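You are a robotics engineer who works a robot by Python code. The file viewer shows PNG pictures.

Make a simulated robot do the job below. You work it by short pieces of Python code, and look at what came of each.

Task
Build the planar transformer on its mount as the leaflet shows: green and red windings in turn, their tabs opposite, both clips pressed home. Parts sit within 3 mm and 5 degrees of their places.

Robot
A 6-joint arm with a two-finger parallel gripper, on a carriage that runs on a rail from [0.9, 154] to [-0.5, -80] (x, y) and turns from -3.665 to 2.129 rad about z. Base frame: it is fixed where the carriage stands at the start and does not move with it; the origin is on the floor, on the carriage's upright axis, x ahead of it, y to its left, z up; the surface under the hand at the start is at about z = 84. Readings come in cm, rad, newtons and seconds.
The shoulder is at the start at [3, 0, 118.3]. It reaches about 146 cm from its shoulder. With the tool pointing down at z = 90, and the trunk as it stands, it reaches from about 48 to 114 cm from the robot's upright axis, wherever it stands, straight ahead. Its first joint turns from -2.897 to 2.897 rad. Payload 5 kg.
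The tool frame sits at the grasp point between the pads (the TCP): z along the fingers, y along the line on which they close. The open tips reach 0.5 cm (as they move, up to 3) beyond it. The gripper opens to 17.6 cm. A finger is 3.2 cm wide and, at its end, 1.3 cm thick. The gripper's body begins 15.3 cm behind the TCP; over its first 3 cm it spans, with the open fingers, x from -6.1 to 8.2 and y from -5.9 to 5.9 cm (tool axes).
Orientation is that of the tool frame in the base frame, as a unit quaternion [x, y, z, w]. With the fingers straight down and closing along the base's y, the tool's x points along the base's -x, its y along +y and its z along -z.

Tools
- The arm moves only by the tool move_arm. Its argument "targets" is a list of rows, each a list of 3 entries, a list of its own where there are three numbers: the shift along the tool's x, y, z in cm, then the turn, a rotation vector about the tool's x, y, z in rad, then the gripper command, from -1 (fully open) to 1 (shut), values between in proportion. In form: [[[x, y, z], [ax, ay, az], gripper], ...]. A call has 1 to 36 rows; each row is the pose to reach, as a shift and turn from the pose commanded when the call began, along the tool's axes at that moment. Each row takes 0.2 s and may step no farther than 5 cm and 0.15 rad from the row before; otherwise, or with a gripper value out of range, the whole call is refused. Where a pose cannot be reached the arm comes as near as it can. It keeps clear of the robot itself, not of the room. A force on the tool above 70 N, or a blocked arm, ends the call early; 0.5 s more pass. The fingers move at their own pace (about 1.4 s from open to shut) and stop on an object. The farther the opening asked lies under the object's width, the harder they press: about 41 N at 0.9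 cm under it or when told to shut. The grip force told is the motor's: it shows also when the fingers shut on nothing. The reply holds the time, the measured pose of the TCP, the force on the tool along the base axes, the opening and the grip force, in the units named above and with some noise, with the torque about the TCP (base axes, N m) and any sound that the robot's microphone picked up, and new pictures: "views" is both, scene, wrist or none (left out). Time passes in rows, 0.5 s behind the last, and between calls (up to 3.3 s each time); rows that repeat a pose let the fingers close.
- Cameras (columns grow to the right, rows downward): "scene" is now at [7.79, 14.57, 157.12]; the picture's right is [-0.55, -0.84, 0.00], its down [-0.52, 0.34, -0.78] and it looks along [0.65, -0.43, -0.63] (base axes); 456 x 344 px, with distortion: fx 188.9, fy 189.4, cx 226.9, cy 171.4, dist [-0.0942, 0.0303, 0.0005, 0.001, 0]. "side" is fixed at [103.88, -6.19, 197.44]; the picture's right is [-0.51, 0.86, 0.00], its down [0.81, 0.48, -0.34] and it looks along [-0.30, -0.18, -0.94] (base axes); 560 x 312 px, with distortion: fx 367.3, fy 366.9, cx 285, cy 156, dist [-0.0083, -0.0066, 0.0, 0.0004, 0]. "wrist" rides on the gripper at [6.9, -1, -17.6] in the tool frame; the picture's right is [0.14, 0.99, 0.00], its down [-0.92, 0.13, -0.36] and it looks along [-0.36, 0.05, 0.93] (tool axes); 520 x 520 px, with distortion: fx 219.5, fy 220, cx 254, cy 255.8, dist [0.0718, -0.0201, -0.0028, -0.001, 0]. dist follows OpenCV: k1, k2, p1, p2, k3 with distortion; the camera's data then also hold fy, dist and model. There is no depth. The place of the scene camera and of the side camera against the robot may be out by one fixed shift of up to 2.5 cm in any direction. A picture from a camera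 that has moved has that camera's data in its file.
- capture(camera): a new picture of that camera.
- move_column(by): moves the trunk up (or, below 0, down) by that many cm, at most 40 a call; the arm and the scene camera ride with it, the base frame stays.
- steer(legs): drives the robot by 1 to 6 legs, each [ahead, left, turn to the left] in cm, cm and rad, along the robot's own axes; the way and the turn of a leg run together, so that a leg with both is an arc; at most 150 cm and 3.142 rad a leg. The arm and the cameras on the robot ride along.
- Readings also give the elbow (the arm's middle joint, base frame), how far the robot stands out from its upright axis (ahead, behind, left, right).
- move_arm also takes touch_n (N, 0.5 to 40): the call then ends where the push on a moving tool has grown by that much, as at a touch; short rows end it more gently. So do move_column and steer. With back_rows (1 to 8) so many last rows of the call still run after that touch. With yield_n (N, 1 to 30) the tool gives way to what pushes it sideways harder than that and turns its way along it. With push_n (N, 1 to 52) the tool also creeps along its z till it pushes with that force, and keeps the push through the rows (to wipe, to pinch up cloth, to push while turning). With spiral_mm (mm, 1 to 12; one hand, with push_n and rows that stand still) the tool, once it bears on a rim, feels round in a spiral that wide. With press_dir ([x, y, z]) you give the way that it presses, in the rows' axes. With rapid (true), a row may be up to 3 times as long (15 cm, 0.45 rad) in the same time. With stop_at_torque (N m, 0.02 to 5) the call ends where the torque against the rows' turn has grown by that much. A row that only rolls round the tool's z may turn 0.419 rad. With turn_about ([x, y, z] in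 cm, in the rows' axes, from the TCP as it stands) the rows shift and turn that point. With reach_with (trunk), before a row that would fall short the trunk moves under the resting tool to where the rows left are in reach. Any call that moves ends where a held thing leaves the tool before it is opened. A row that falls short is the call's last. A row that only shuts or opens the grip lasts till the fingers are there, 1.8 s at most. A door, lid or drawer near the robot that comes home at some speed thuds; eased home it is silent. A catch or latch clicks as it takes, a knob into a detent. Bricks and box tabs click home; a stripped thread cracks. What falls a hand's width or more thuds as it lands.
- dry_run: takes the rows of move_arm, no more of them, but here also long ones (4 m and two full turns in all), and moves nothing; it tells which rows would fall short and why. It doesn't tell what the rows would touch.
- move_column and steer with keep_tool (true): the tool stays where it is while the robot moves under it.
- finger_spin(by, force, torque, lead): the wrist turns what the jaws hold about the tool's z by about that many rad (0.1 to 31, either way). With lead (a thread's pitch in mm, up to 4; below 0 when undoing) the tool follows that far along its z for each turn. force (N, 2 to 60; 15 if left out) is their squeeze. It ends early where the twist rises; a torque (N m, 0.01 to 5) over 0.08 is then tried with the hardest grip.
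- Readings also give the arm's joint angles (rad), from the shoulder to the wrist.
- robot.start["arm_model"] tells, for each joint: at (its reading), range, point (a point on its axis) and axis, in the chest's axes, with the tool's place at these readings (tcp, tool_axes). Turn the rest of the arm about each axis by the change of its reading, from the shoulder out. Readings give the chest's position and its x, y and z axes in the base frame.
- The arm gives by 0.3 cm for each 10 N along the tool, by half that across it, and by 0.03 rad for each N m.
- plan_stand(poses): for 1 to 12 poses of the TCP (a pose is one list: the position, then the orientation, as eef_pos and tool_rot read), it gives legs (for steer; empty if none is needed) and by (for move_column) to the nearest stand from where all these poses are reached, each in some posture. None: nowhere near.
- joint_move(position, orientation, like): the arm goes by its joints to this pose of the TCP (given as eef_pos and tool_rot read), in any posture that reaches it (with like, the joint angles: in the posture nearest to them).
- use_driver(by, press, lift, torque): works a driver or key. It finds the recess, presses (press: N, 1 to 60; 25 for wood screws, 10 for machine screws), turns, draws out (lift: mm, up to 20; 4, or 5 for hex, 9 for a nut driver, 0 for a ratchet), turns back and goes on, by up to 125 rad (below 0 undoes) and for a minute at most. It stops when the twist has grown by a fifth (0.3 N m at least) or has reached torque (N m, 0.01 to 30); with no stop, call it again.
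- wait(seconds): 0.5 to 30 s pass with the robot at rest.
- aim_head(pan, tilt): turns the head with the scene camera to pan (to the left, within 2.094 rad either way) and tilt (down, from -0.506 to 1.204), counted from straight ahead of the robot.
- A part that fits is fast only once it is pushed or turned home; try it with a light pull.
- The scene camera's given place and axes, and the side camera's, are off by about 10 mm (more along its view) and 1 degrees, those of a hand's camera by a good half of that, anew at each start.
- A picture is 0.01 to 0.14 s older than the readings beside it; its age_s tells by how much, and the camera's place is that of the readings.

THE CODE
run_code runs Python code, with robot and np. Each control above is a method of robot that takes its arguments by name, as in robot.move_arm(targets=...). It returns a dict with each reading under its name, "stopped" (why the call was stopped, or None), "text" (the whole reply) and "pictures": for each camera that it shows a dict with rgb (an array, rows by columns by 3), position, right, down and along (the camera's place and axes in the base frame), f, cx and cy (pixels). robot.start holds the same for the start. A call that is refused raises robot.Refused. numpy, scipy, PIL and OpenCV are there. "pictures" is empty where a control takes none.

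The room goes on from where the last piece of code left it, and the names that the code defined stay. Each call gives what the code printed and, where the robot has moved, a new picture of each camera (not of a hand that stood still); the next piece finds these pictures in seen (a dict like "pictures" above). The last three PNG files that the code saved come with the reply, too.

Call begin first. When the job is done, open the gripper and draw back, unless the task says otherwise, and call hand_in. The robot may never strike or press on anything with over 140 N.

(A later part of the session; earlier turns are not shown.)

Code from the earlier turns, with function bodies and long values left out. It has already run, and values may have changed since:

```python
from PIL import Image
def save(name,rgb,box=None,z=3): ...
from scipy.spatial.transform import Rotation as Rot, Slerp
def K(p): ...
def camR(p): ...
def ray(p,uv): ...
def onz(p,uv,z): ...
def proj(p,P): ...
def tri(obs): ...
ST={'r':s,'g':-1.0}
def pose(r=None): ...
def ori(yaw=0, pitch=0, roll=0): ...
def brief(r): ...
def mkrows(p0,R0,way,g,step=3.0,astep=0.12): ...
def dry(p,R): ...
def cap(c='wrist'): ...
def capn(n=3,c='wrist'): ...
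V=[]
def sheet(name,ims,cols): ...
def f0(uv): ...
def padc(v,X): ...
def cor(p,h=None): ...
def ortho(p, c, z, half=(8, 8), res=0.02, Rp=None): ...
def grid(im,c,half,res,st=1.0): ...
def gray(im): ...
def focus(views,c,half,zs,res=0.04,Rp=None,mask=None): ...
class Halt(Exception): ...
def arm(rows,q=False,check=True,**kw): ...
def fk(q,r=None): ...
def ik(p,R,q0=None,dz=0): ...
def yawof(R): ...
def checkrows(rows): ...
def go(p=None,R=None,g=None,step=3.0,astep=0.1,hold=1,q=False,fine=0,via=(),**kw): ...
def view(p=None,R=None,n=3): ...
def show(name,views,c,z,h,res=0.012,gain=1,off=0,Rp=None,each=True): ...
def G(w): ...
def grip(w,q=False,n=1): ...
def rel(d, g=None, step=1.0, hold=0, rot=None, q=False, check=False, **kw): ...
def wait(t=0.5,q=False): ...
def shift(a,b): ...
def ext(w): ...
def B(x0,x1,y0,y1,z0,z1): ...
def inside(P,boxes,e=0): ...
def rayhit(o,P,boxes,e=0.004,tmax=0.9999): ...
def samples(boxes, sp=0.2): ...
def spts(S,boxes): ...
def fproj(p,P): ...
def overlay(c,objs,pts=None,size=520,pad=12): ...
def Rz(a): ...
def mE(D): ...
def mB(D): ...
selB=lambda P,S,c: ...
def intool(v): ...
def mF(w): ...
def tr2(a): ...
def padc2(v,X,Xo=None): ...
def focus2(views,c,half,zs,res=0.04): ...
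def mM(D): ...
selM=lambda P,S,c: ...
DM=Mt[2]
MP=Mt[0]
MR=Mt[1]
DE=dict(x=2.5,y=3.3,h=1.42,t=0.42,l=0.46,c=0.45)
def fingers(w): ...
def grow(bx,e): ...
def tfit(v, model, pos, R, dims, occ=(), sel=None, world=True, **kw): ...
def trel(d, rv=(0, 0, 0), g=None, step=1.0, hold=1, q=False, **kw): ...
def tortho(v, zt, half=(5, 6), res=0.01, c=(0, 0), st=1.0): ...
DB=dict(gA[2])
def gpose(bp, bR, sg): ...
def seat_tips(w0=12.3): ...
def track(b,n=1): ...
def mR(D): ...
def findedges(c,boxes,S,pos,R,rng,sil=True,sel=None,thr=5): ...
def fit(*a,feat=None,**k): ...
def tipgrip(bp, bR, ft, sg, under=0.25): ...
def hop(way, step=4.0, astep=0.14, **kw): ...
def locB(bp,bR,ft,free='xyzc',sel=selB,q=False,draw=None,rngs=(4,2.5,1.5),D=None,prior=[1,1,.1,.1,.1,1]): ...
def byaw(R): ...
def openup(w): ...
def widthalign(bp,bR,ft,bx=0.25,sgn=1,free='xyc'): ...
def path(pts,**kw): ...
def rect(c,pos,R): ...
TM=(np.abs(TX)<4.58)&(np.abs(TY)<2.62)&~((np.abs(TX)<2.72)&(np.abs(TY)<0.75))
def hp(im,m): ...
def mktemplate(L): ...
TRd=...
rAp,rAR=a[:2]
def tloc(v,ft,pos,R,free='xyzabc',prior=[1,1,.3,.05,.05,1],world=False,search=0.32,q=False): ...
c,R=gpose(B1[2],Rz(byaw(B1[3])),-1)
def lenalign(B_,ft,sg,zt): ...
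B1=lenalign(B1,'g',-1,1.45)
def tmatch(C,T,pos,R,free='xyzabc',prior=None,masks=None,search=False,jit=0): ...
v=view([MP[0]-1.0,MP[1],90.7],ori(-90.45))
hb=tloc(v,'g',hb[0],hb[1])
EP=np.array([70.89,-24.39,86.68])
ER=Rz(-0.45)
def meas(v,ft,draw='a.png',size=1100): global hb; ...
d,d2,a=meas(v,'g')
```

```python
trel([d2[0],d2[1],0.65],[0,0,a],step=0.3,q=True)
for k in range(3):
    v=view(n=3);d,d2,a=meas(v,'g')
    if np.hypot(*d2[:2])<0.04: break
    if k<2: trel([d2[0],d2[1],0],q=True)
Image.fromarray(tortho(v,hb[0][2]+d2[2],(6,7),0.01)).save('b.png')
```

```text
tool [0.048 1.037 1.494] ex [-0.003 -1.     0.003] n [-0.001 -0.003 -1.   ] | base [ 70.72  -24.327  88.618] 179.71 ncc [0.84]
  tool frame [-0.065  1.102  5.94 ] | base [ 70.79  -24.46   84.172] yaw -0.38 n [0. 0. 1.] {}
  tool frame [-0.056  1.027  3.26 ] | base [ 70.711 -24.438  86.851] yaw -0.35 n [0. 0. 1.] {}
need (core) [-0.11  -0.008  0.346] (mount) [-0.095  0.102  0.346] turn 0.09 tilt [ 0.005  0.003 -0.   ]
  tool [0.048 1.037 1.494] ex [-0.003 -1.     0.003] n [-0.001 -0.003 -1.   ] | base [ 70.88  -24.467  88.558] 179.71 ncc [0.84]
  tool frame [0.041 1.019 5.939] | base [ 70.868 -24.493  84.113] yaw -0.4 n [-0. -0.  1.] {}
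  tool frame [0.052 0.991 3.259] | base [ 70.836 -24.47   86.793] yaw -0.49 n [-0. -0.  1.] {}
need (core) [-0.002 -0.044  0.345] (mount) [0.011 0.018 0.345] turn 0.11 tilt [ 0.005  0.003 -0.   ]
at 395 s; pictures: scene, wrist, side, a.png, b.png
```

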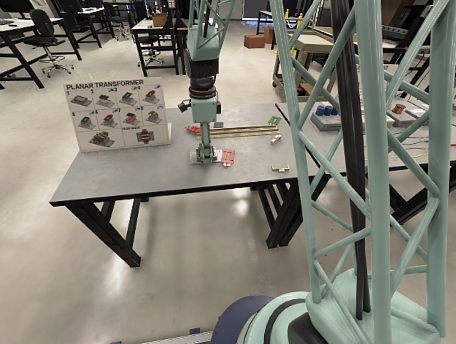

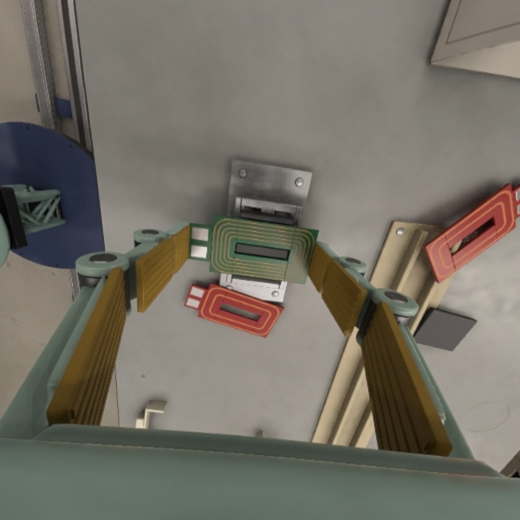

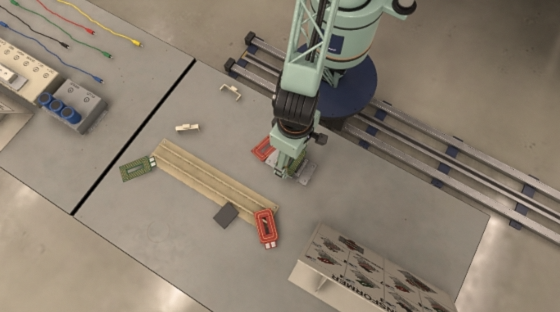

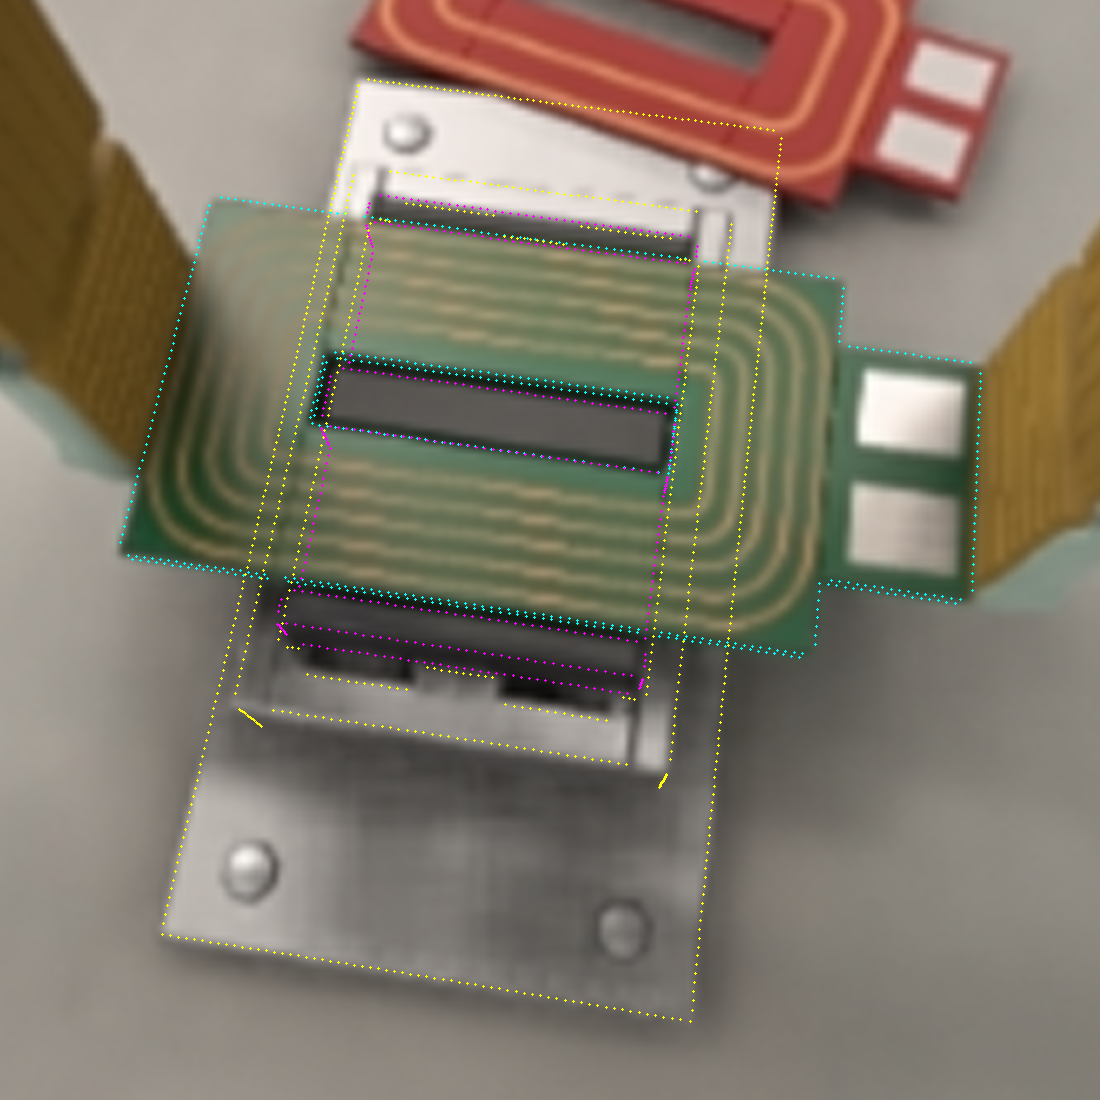

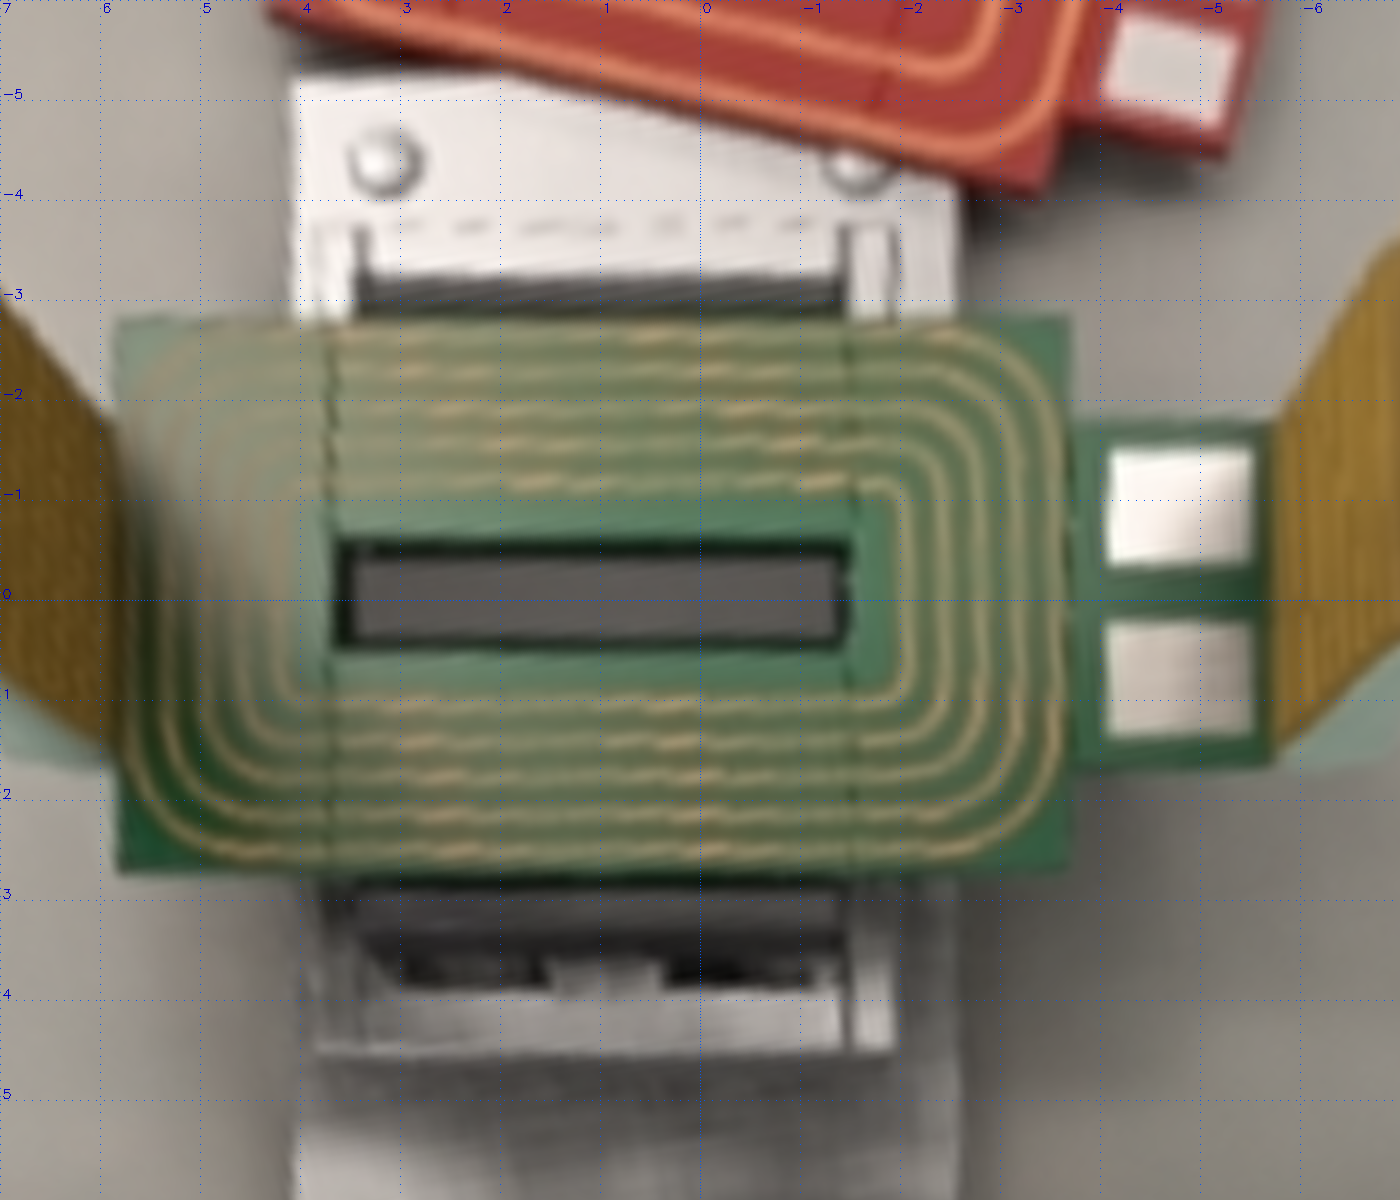

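```python
r=trel([0,0,1.5],step=0.08,touch_n=2.5,hold=0);wait(0.6)
v=view(n=3);d,d2,a=meas(v,'g')
```

```text
t 399.3 pos [69.93, -24.38, 88.93] z [-0.    -0.006 -1.   ] yaw -90.5 F [-0.3, -0.5, 0.1] T [-0.02, 0.01, 0.01] open 11.4 ff 16.7 stop stopped in row 17: the force on the tool changed by as much as was asked; the commanded pose now lies on the row's line, as far along as the tool got {}
  ! ["stopped in row 17: the force on the tool changed by as much as was asked; the commanded pose now lies on the row's line, as far along as the tool got"]
t 399.9 pos [69.93, -24.38, 88.93] z [-0.    -0.006 -1.   ] yaw -90.5 F [0.5, -0.2, -0.1] T [0.01, 0.03, -0.01] open 11.4 ff 16.6 stop None {'mean force': [-0.31, 0.14, 0.41]}
  tool [0.045 1.038 1.493] ex [-0.003 -1.     0.   ] n [-0.006 -0.    -1.   ] | base [ 70.968 -24.352  87.437] 179.66 ncc [0.81]
  tool frame [0.004 1.035 4.873] | base [ 70.965 -24.412  84.057] yaw -0.35 n [ 0. -0.  1.] {}
  tool frame [-0.034  1.049  2.193] | base [ 70.979 -24.436  86.737] yaw -0.39 n [ 0. -0.  1.] {}
need (core) [-0.087  0.011 -0.72 ] (mount) [-0.028  0.027 -0.72 ] turn 0.01 tilt [ 0. -0. -0.]
at 400 s; pictures: scene, wrist, side, a.png
```

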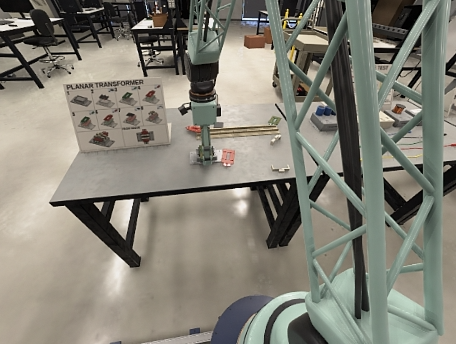

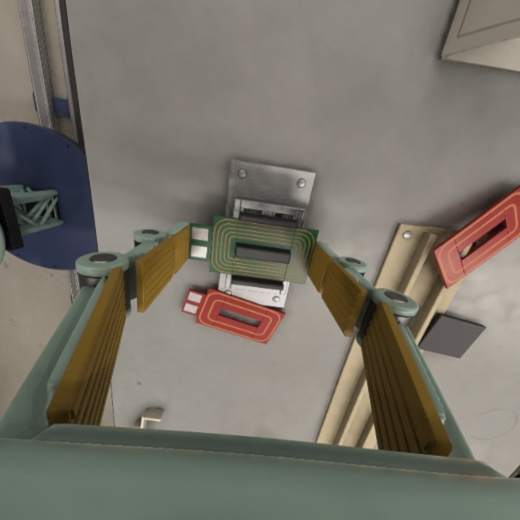

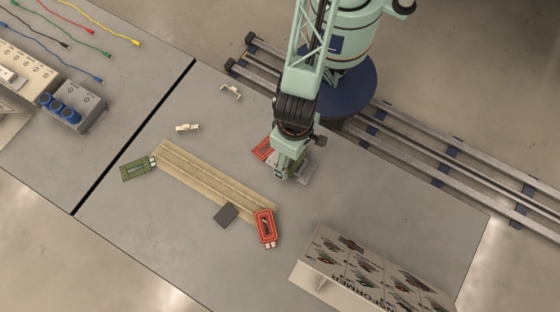

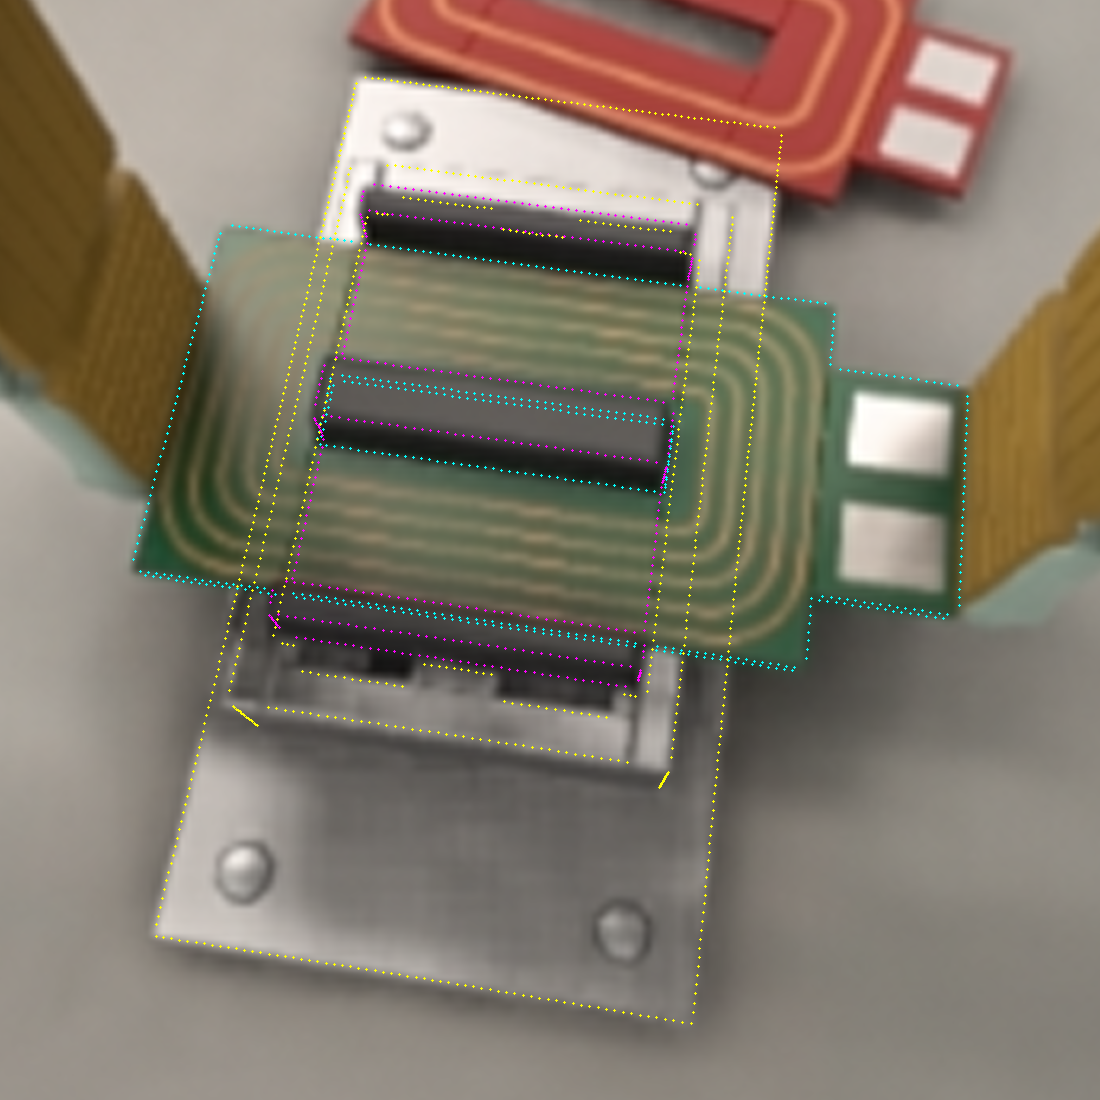

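```python
trel([0,0,0.15],q=True);wait(0.6)
v=view(n=2);d,d2,a=meas(v,'g')
trel([0,0,-0.12],q=True)
openup(12.6)
trel([0,0,-4.5],step=0.8,q=True)
v=view(n=3);g1=tloc(v,'g',hb[2],hb[3],world=True)
n4=len(V)
view([70,-34,93],ori(-90));view([70,-34,93],ori(-15));view([70,-34,93],ori(75))
a=tmatch([cor(v) for v in V[n4:]],TRd,rAp,rAR,jit=0.1,search=0.24);print(a[0],byaw(a[1]),a[1].as_matrix()[:,2],a[2])
for p in[(4.7,2.7),(4.7,-2.7),(-4.7,2.7),(-4.7,-2.7),(6.7,1.7),(6.7,-1.7)]: print(p,rAp+rAR.apply([*p,0]))
```

```text
t 401.6 pos [69.78, -24.48, 89.0] z [-0.    -0.003 -1.   ] yaw -90.5 F [-0.5, -0.2, 2.1] T [0.09, -0.02, 0.0] open 11.4 ff 16.7 stop None {'mean force': [0.05, 0.84, 2.31]}
  tool [0.05  1.039 1.487] ex [-0.003 -1.    -0.001] n [-0.005  0.001 -1.   ] | base [ 70.819 -24.443  87.513] 179.66 ncc [0.79]
  tool frame [0.063 1.03  4.849] | base [ 70.81  -24.439  84.151] yaw -0.43 n [-0.  0.  1.] {}
  tool frame [0.01  1.047 2.169] | base [ 70.827 -24.485  86.831] yaw -0.18 n [ 0. -0.  1.] {}
need (core) [-0.044  0.009 -0.738] (mount) [ 0.038  0.022 -0.738] turn 0.09 tilt [-0.001 -0.003  0.   ]
  tool [0.107 0.917 5.884] ex [-0.    -1.    -0.006] n [-0.008  0.006 -1.   ] | base [ 70.937 -24.464  87.445] 179.52 ncc [0.86]
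[ 69.756 -34.038  84.779] 165.24100713075387 [ 0.003 -0.101  0.995] [0.98 0.93 0.99]
(4.7, 2.7) [ 64.524 -35.398  84.599]
(4.7, -2.7) [ 65.916 -30.209  85.141]
(-4.7, 2.7) [ 73.607 -37.809  84.364]
(-4.7, -2.7) [ 74.998 -32.619  84.906]
(6.7, 1.7) [ 62.849 -33.924  84.75 ]
(6.7, -1.7) [ 63.725 -30.657  85.091]
at 416 s; pictures: scene, wrist, side, a.png
```

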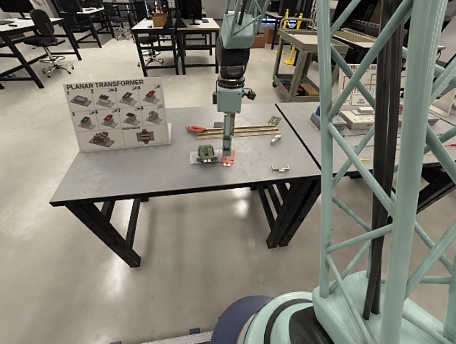

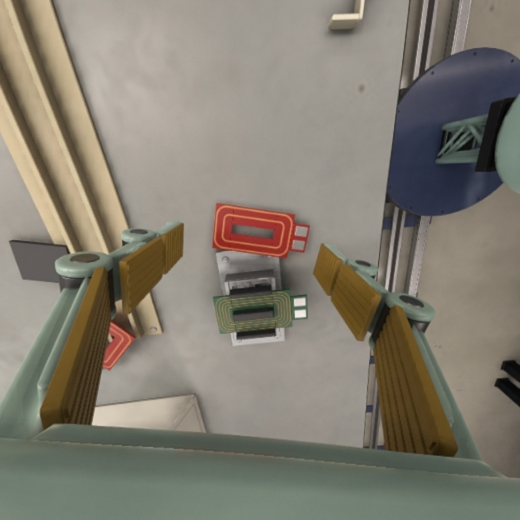

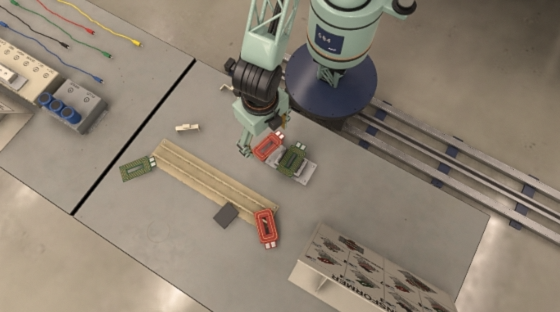

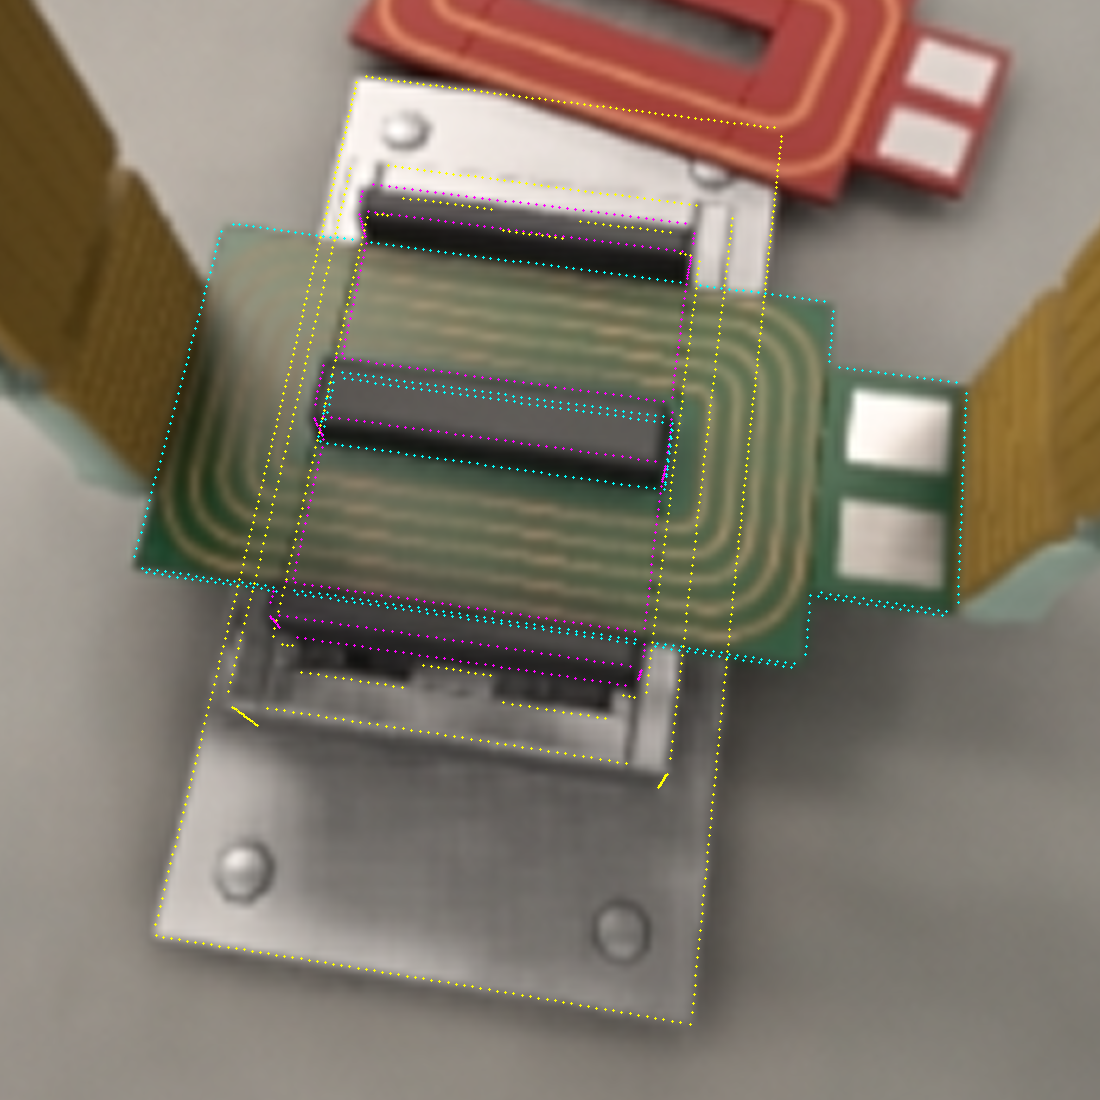

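```python
def gposeH(bp,bR,sg,zt):
    ex=bR.apply([1,0,0]);n=bR.apply([0,0,1]);y=sg*ex*[1,1,0];y/=np.linalg.norm(y);z=-(n-y*(n@y));z/=np.linalg.norm(z)
    return bp+ex*1.0-z*zt,Rot.from_matrix(np.stack([np.cross(y,z),y,z],1))
rAp,rAR=a[0],a[1]
openup(12.3) 
c,R=gposeH(rAp,rAR,1,6);go(c,R,q=True)
c,R=gposeH(rAp,rAR,1,3.3);go(c,R,q=True)
def aligntool(B_,ft,sg,dz=0):
    v=view(n=2);B_=tloc(v,ft,B_[2],B_[3],world=True)
    cen=B_[0]+B_[1].apply([1.0,0,0]);ex=B_[1].apply([1,0,0])*sg;ang=np.arctan2(-ex[0],ex[1])
    trel([cen[0],cen[1],dz],[0,0,ang],q=True,step=0.3)
    return B_
B2=aligntool((0,0,rAp,rAR),'r',1,0.5)
v=view(n=2);B2=tloc(v,'r',B2[2],B2[3],world=True);print(v['open'])
Image.fromarray(tortho(v,B2[0][2],(4,8),0.012)).save('b.png')
```

```text
tool [-0.032 -0.877  3.106] ex [-0.004  1.    -0.02 ] n [ 0.003 -0.02  -1.   ] | base [ 69.712 -34.     84.849] 165.16 ncc [0.98]
  tool [ 0.076 -1.082  2.719] ex [-0.005  1.    -0.018] n [ 0.004 -0.018 -1.   ] | base [ 69.655 -33.944  84.932] 165.12 ncc [0.98]
12.27
at 420 s; pictures: scene, wrist, side, b.png
```

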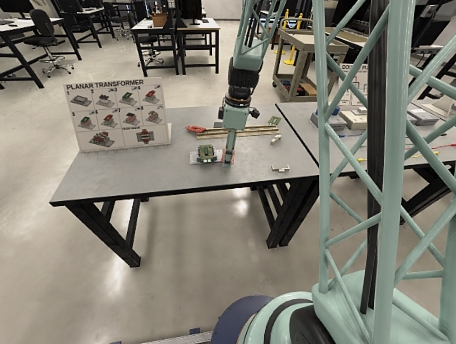

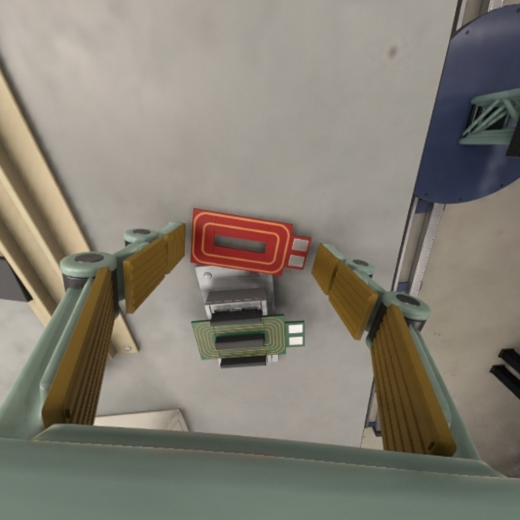

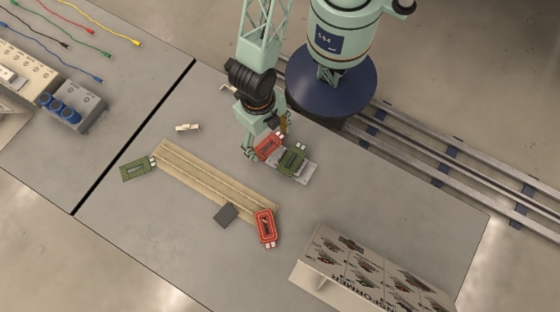

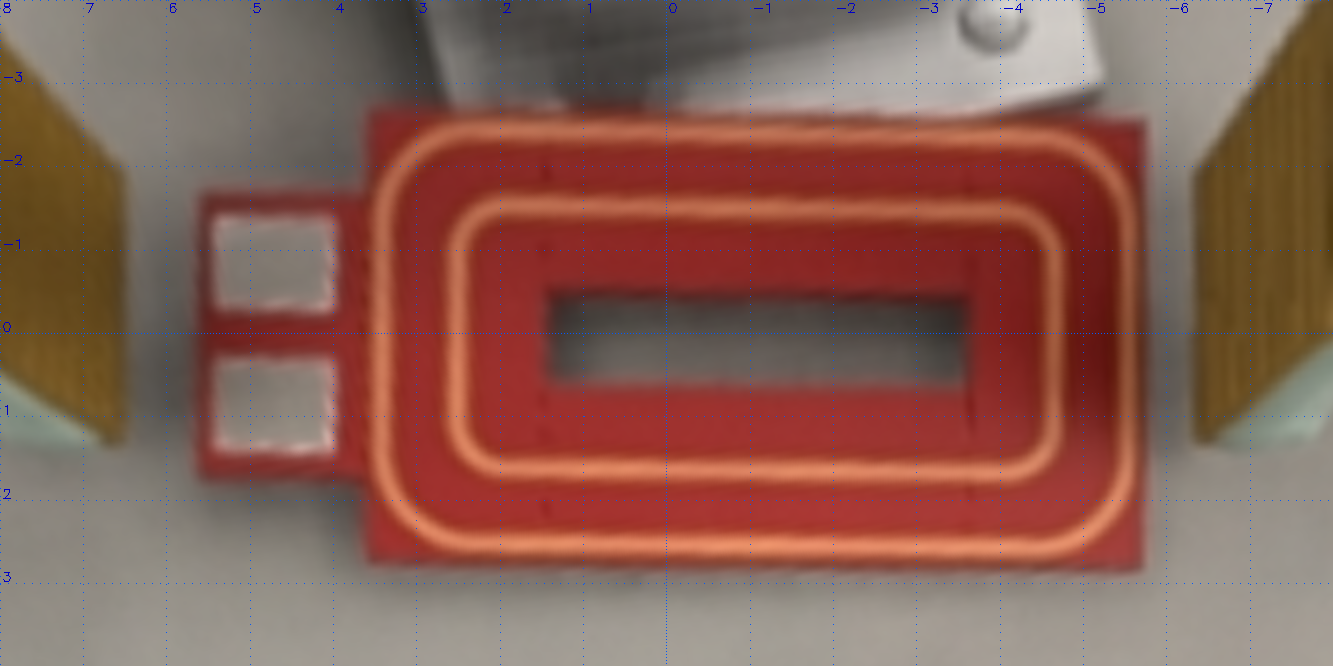

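```python
r=trel([0.05,-0.05,1.5],step=0.1,touch_n=3,hold=0)
trel([0,0,-0.04],q=True)
grip(11.7,n=2,q=True);grip(10.95,n=3)
v=view(n=2);hb=tloc(v,'r',B2[2],B2[3],world=True)
trel([0,0,-0.65],step=0.15,q=True)
for i in range(4):
    wait(1.5,q=True);v=view(n=1);hb=tloc(v,'r',hb[0],hb[1],search=0.08);print(ST['r']['time'],v['open'],ST['r']['finger_force'])
```

```text
t 424.0 pos [68.57, -33.82, 86.31] z [ 0.022  0.095 -0.995] yaw 75.3 F [-0.9, 1.0, 1.2] T [-0.09, -0.12, -0.01] open 12.27 ff 0.0 stop stopped in row 16: the force on the tool changed by as much as was asked; the commanded pose now lies on the row's line, as far along as the tool got {}
  ! ["stopped in row 16: the force on the tool changed by as much as was asked; the commanded pose now lies on the row's line, as far along as the tool got"]
t 426.2 pos [68.63, -34.0, 86.55] z [ 0.025  0.092 -0.995] yaw 75.4 F [0.0, -0.3, 4.8] T [-0.09, 0.02, -0.02] open 11.39 ff 16.2 stop None {'mean force': [-0.65, 0.59, 5.93]}
  ! ['mean force: [-0.65, 0.59, 5.93]']
  tool [-0.046 -0.938  1.752] ex [ 0.003  1.    -0.022] n [ 0.012 -0.022 -1.   ] | base [ 69.593 -34.03   84.811] 165.71 ncc [0.98]
  tool [-0.046 -0.938  1.752] ex [ 0.003  1.    -0.022] n [ 0.012 -0.022 -1.   ] | base [ 69.559 -34.154  85.27 ] 165.55 ncc [0.98]
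430.3 11.39 15.9
  tool [-0.046 -0.938  1.752] ex [ 0.003  1.    -0.022] n [ 0.012 -0.022 -1.   ] | base [ 69.559 -34.154  85.27 ] 165.55 ncc [0.98]
432.3 11.39 16.8
  tool [-0.047 -0.938  1.755] ex [ 0.003  1.    -0.022] n [ 0.012 -0.022 -1.   ] | base [ 69.56  -34.154  85.267] 165.56 ncc [0.98]
434.3 11.39 16.8
  tool [-0.047 -0.938  1.755] ex [ 0.003  1.    -0.022] n [ 0.012 -0.022 -1.   ] | base [ 69.56  -34.154  85.267] 165.56 ncc [0.98]
436.3 11.39 16.1
at 436 s; pictures: scene, wrist, side
```

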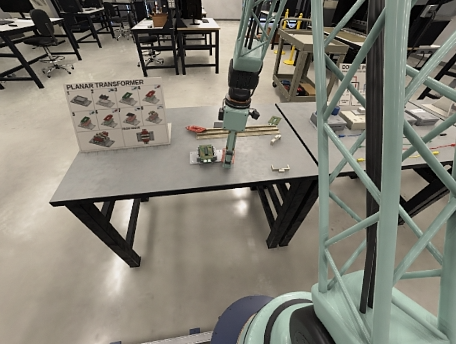

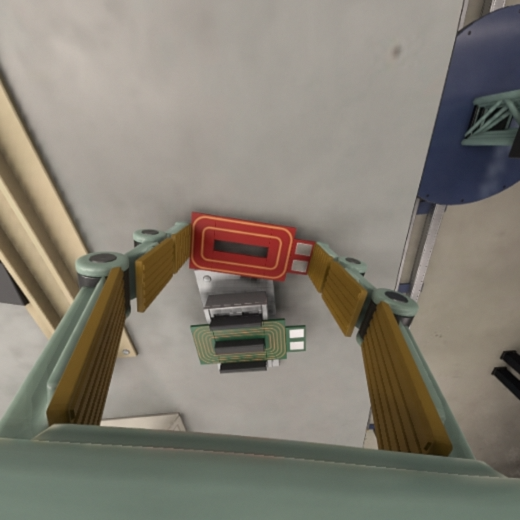

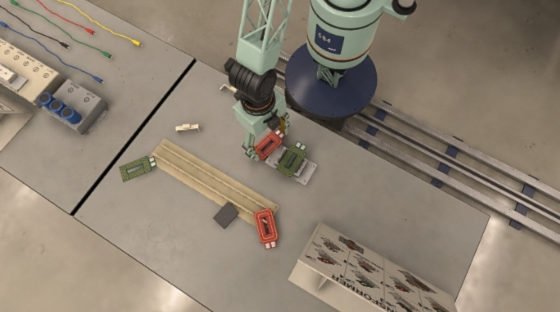

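```python
def toolfor(P,Rb,h): 
    R=Rb*h[1].inv();return np.array(P)-R.apply(h[0]),R
rel([0,-0.5,2],step=0.5,q=True);rel([0,-1,4.5],step=1,q=True)
go([71,-32,93.5],ori(0),step=1,astep=0.09,q=True)
p,R=toolfor([EP[0],EP[1],91.5],Rz(-0.45),hb);go(p,R,step=1,astep=0.09,q=True)
p,R=toolfor([EP[0],EP[1],89.2],Rz(-0.45),hb);v=view(p,R)
def meas(v,ft,draw='a.png',size=1100,below=()):
    global hb
    hb=tloc(v,ft,hb[0],hb[1],search=0.16);p0,R0=v['tool']
    occ=[(grow(mB(DB),.12),hb[0],hb[1])]+[(grow(mB(DB),.25),R0.inv().apply(P-p0),R0.inv()*Q) for P,Q in STACK]
    m=tfit(v,mM,MP,MR,DM,free='xyzc',prior=[1,1,.08,1,1,1],rngs=(3,2,1.5,1.2),sel=selM,occ=occ+[(grow(mE(DE),.15),R0.inv().apply(EP-p0),R0.inv()*ER)])
    ep=m[0]+m[1].apply(EP-MP)
    d2=ep+m[1].apply([0,0,DE['h']])-hb[0];up=m[1].apply([0,0,1]);hgt=-(d2@up);lat=d2+hgt*up
    ex=hb[1].apply([1,0,0]);mx=m[1].apply([1,0,0]);mx=mx*np.sign(mx@ex);a=np.cross(ex,mx)[2];tilt=np.cross(hb[1].apply([0,0,1]),up)
    print('need',lat,'top above core',round(hgt,2),'turn',round(np.degrees(a),2),'tilt',tilt)
    Image.fromarray(overlay(cor(intool(v)),[(mB(DB),hb[0],hb[1]),(mE(DE),ep,m[1]),(mM(DM),m[0],m[1])],size=size)).save(draw)
    return lat,hgt,a,-up,tilt
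STACK=[(EP+[0,0,0.68],Rz(179.55))]
lat,hgt,a,dn,tilt=meas(v,'r')
```

```text
tool [-0.046 -0.938  1.756] ex [ 0.002  1.    -0.02 ] n [ 0.012 -0.02  -1.   ] | base [ 70.982 -24.371  89.365] -0.53 ncc [0.96]
  tool frame [-0.065 -0.833  7.087] | base [ 70.966 -24.345  84.033] yaw -0.5 n [0. 0. 1.] {}
need [0.062 0.014 0.   ] top above core 1.23 turn -0.04 tilt [-0.002  0.004 -0.   ]
at 448 s; pictures: scene, wrist, side, a.png
```

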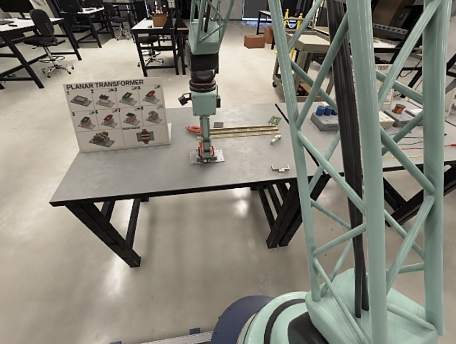

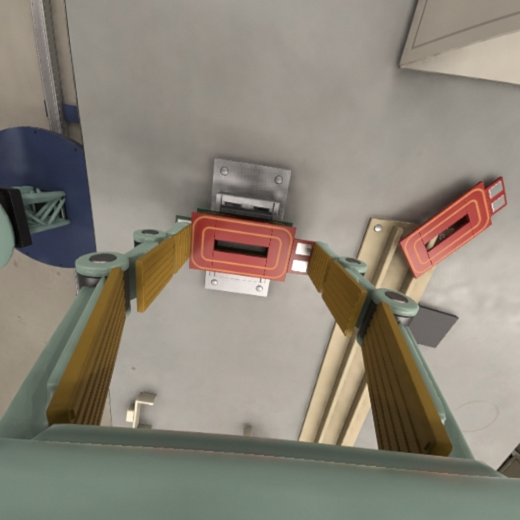

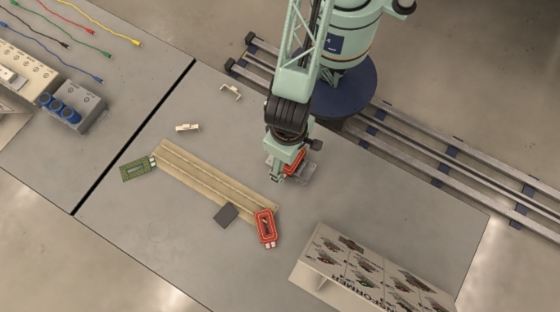

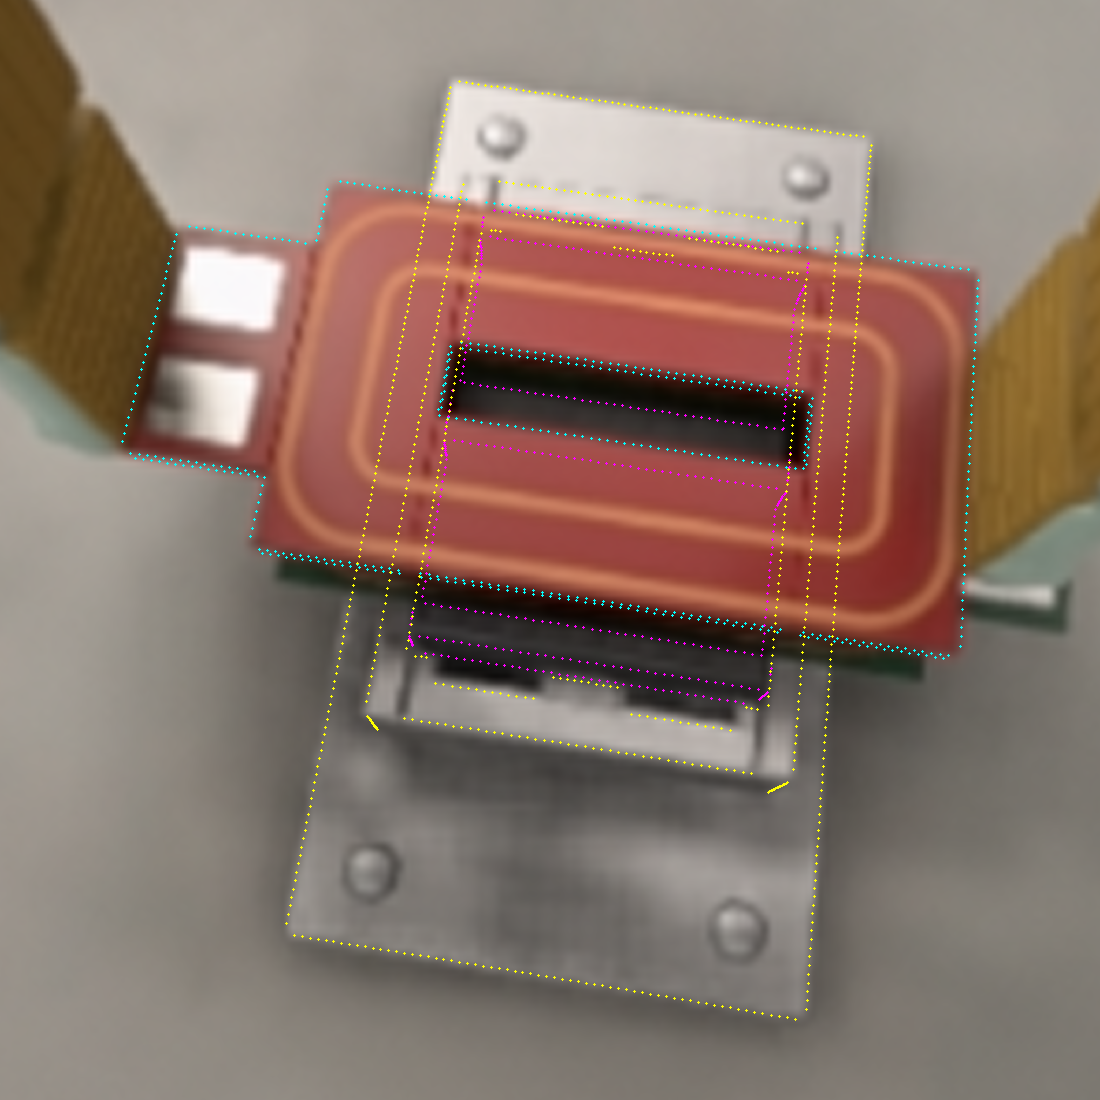

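```python
selM=lambda P,S,c:np.ones(len(P),bool)
def finealign(ft,lat,hgt,a,dn,tol=0.04,h0=0.42):
    trel(lat+dn*(hgt-h0),[0,0,a],step=0.3,q=True)
    for k in range(4):
        v=view(n=3);lat,hgt,a,dn,tilt=meas(v,ft)
        if np.linalg.norm(lat)<tol or k==3: break
        trel(lat*0.9,q=True)
    Image.fromarray(tortho(v,hb[0][2]+hgt,(6,7),0.01)).save('b.png')
    return lat,hgt,a,dn
lat,hgt,a,dn=finealign('r',lat,hgt,a,dn)
if np.linalg.norm(lat)<0.07:
    r=trel(dn*(hgt+0.2),step=0.08,touch_n=2,hold=1);wait(0.6)
    v=view(n=3);lat,hgt,a,dn,tilt=meas(v,'r')
```

```text
tool [-0.046 -0.938  1.756] ex [ 0.002  1.    -0.02 ] n [ 0.012 -0.02  -1.   ] | base [ 70.932 -24.391  88.675] -0.53 ncc [0.96]
  tool frame [-0.173 -0.866  6.32 ] | base [ 70.899 -24.479  84.11 ] yaw -0.45 n [0. 0. 1.] {}
need [-0.052 -0.002 -0.   ] top above core 0.47 turn -0.08 tilt [-0.002  0.004 -0.   ]
  tool [-0.046 -0.938  1.756] ex [ 0.002  1.    -0.02 ] n [ 0.013 -0.02  -1.   ] | base [ 70.933 -24.391  88.675] -0.54 ncc [0.96]
  tool frame [-0.169 -0.879  6.303] | base [ 70.887 -24.475  84.127] yaw -0.47 n [0. 0. 1.] {}
need [-0.049 -0.014 -0.   ] top above core 0.45 turn -0.07 tilt [-0.002  0.004 -0.   ]
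  tool [-0.046 -0.938  1.756] ex [ 0.002  1.    -0.02 ] n [ 0.013 -0.02  -1.   ] | base [ 70.793 -24.291  88.615] -0.54 ncc [0.96]
  tool frame [-0.187 -0.774  6.304] | base [ 70.851 -24.394  84.063] yaw -0.51 n [0. 0. 1.] {}
need [-0.067  0.091 -0.003] top above core 0.45 turn -0.03 tilt [-0.002  0.004 -0.   ]
  tool [-0.046 -0.937  1.757] ex [ 0.002  1.    -0.019] n [ 0.013 -0.019 -1.   ] | base [ 70.793 -24.401  88.674] -0.56 ncc [0.96]
  tool frame [-0.088 -0.77   6.278] | base [ 70.858 -24.406  84.15 ] yaw -0.48 n [0. 0. 1.] {}
need [ 0.032  0.096 -0.002] top above core 0.42 turn -0.08 tilt [-0.003  0.004 -0.   ]
at 453 s; pictures: scene, wrist, side, a.png, b.png
```

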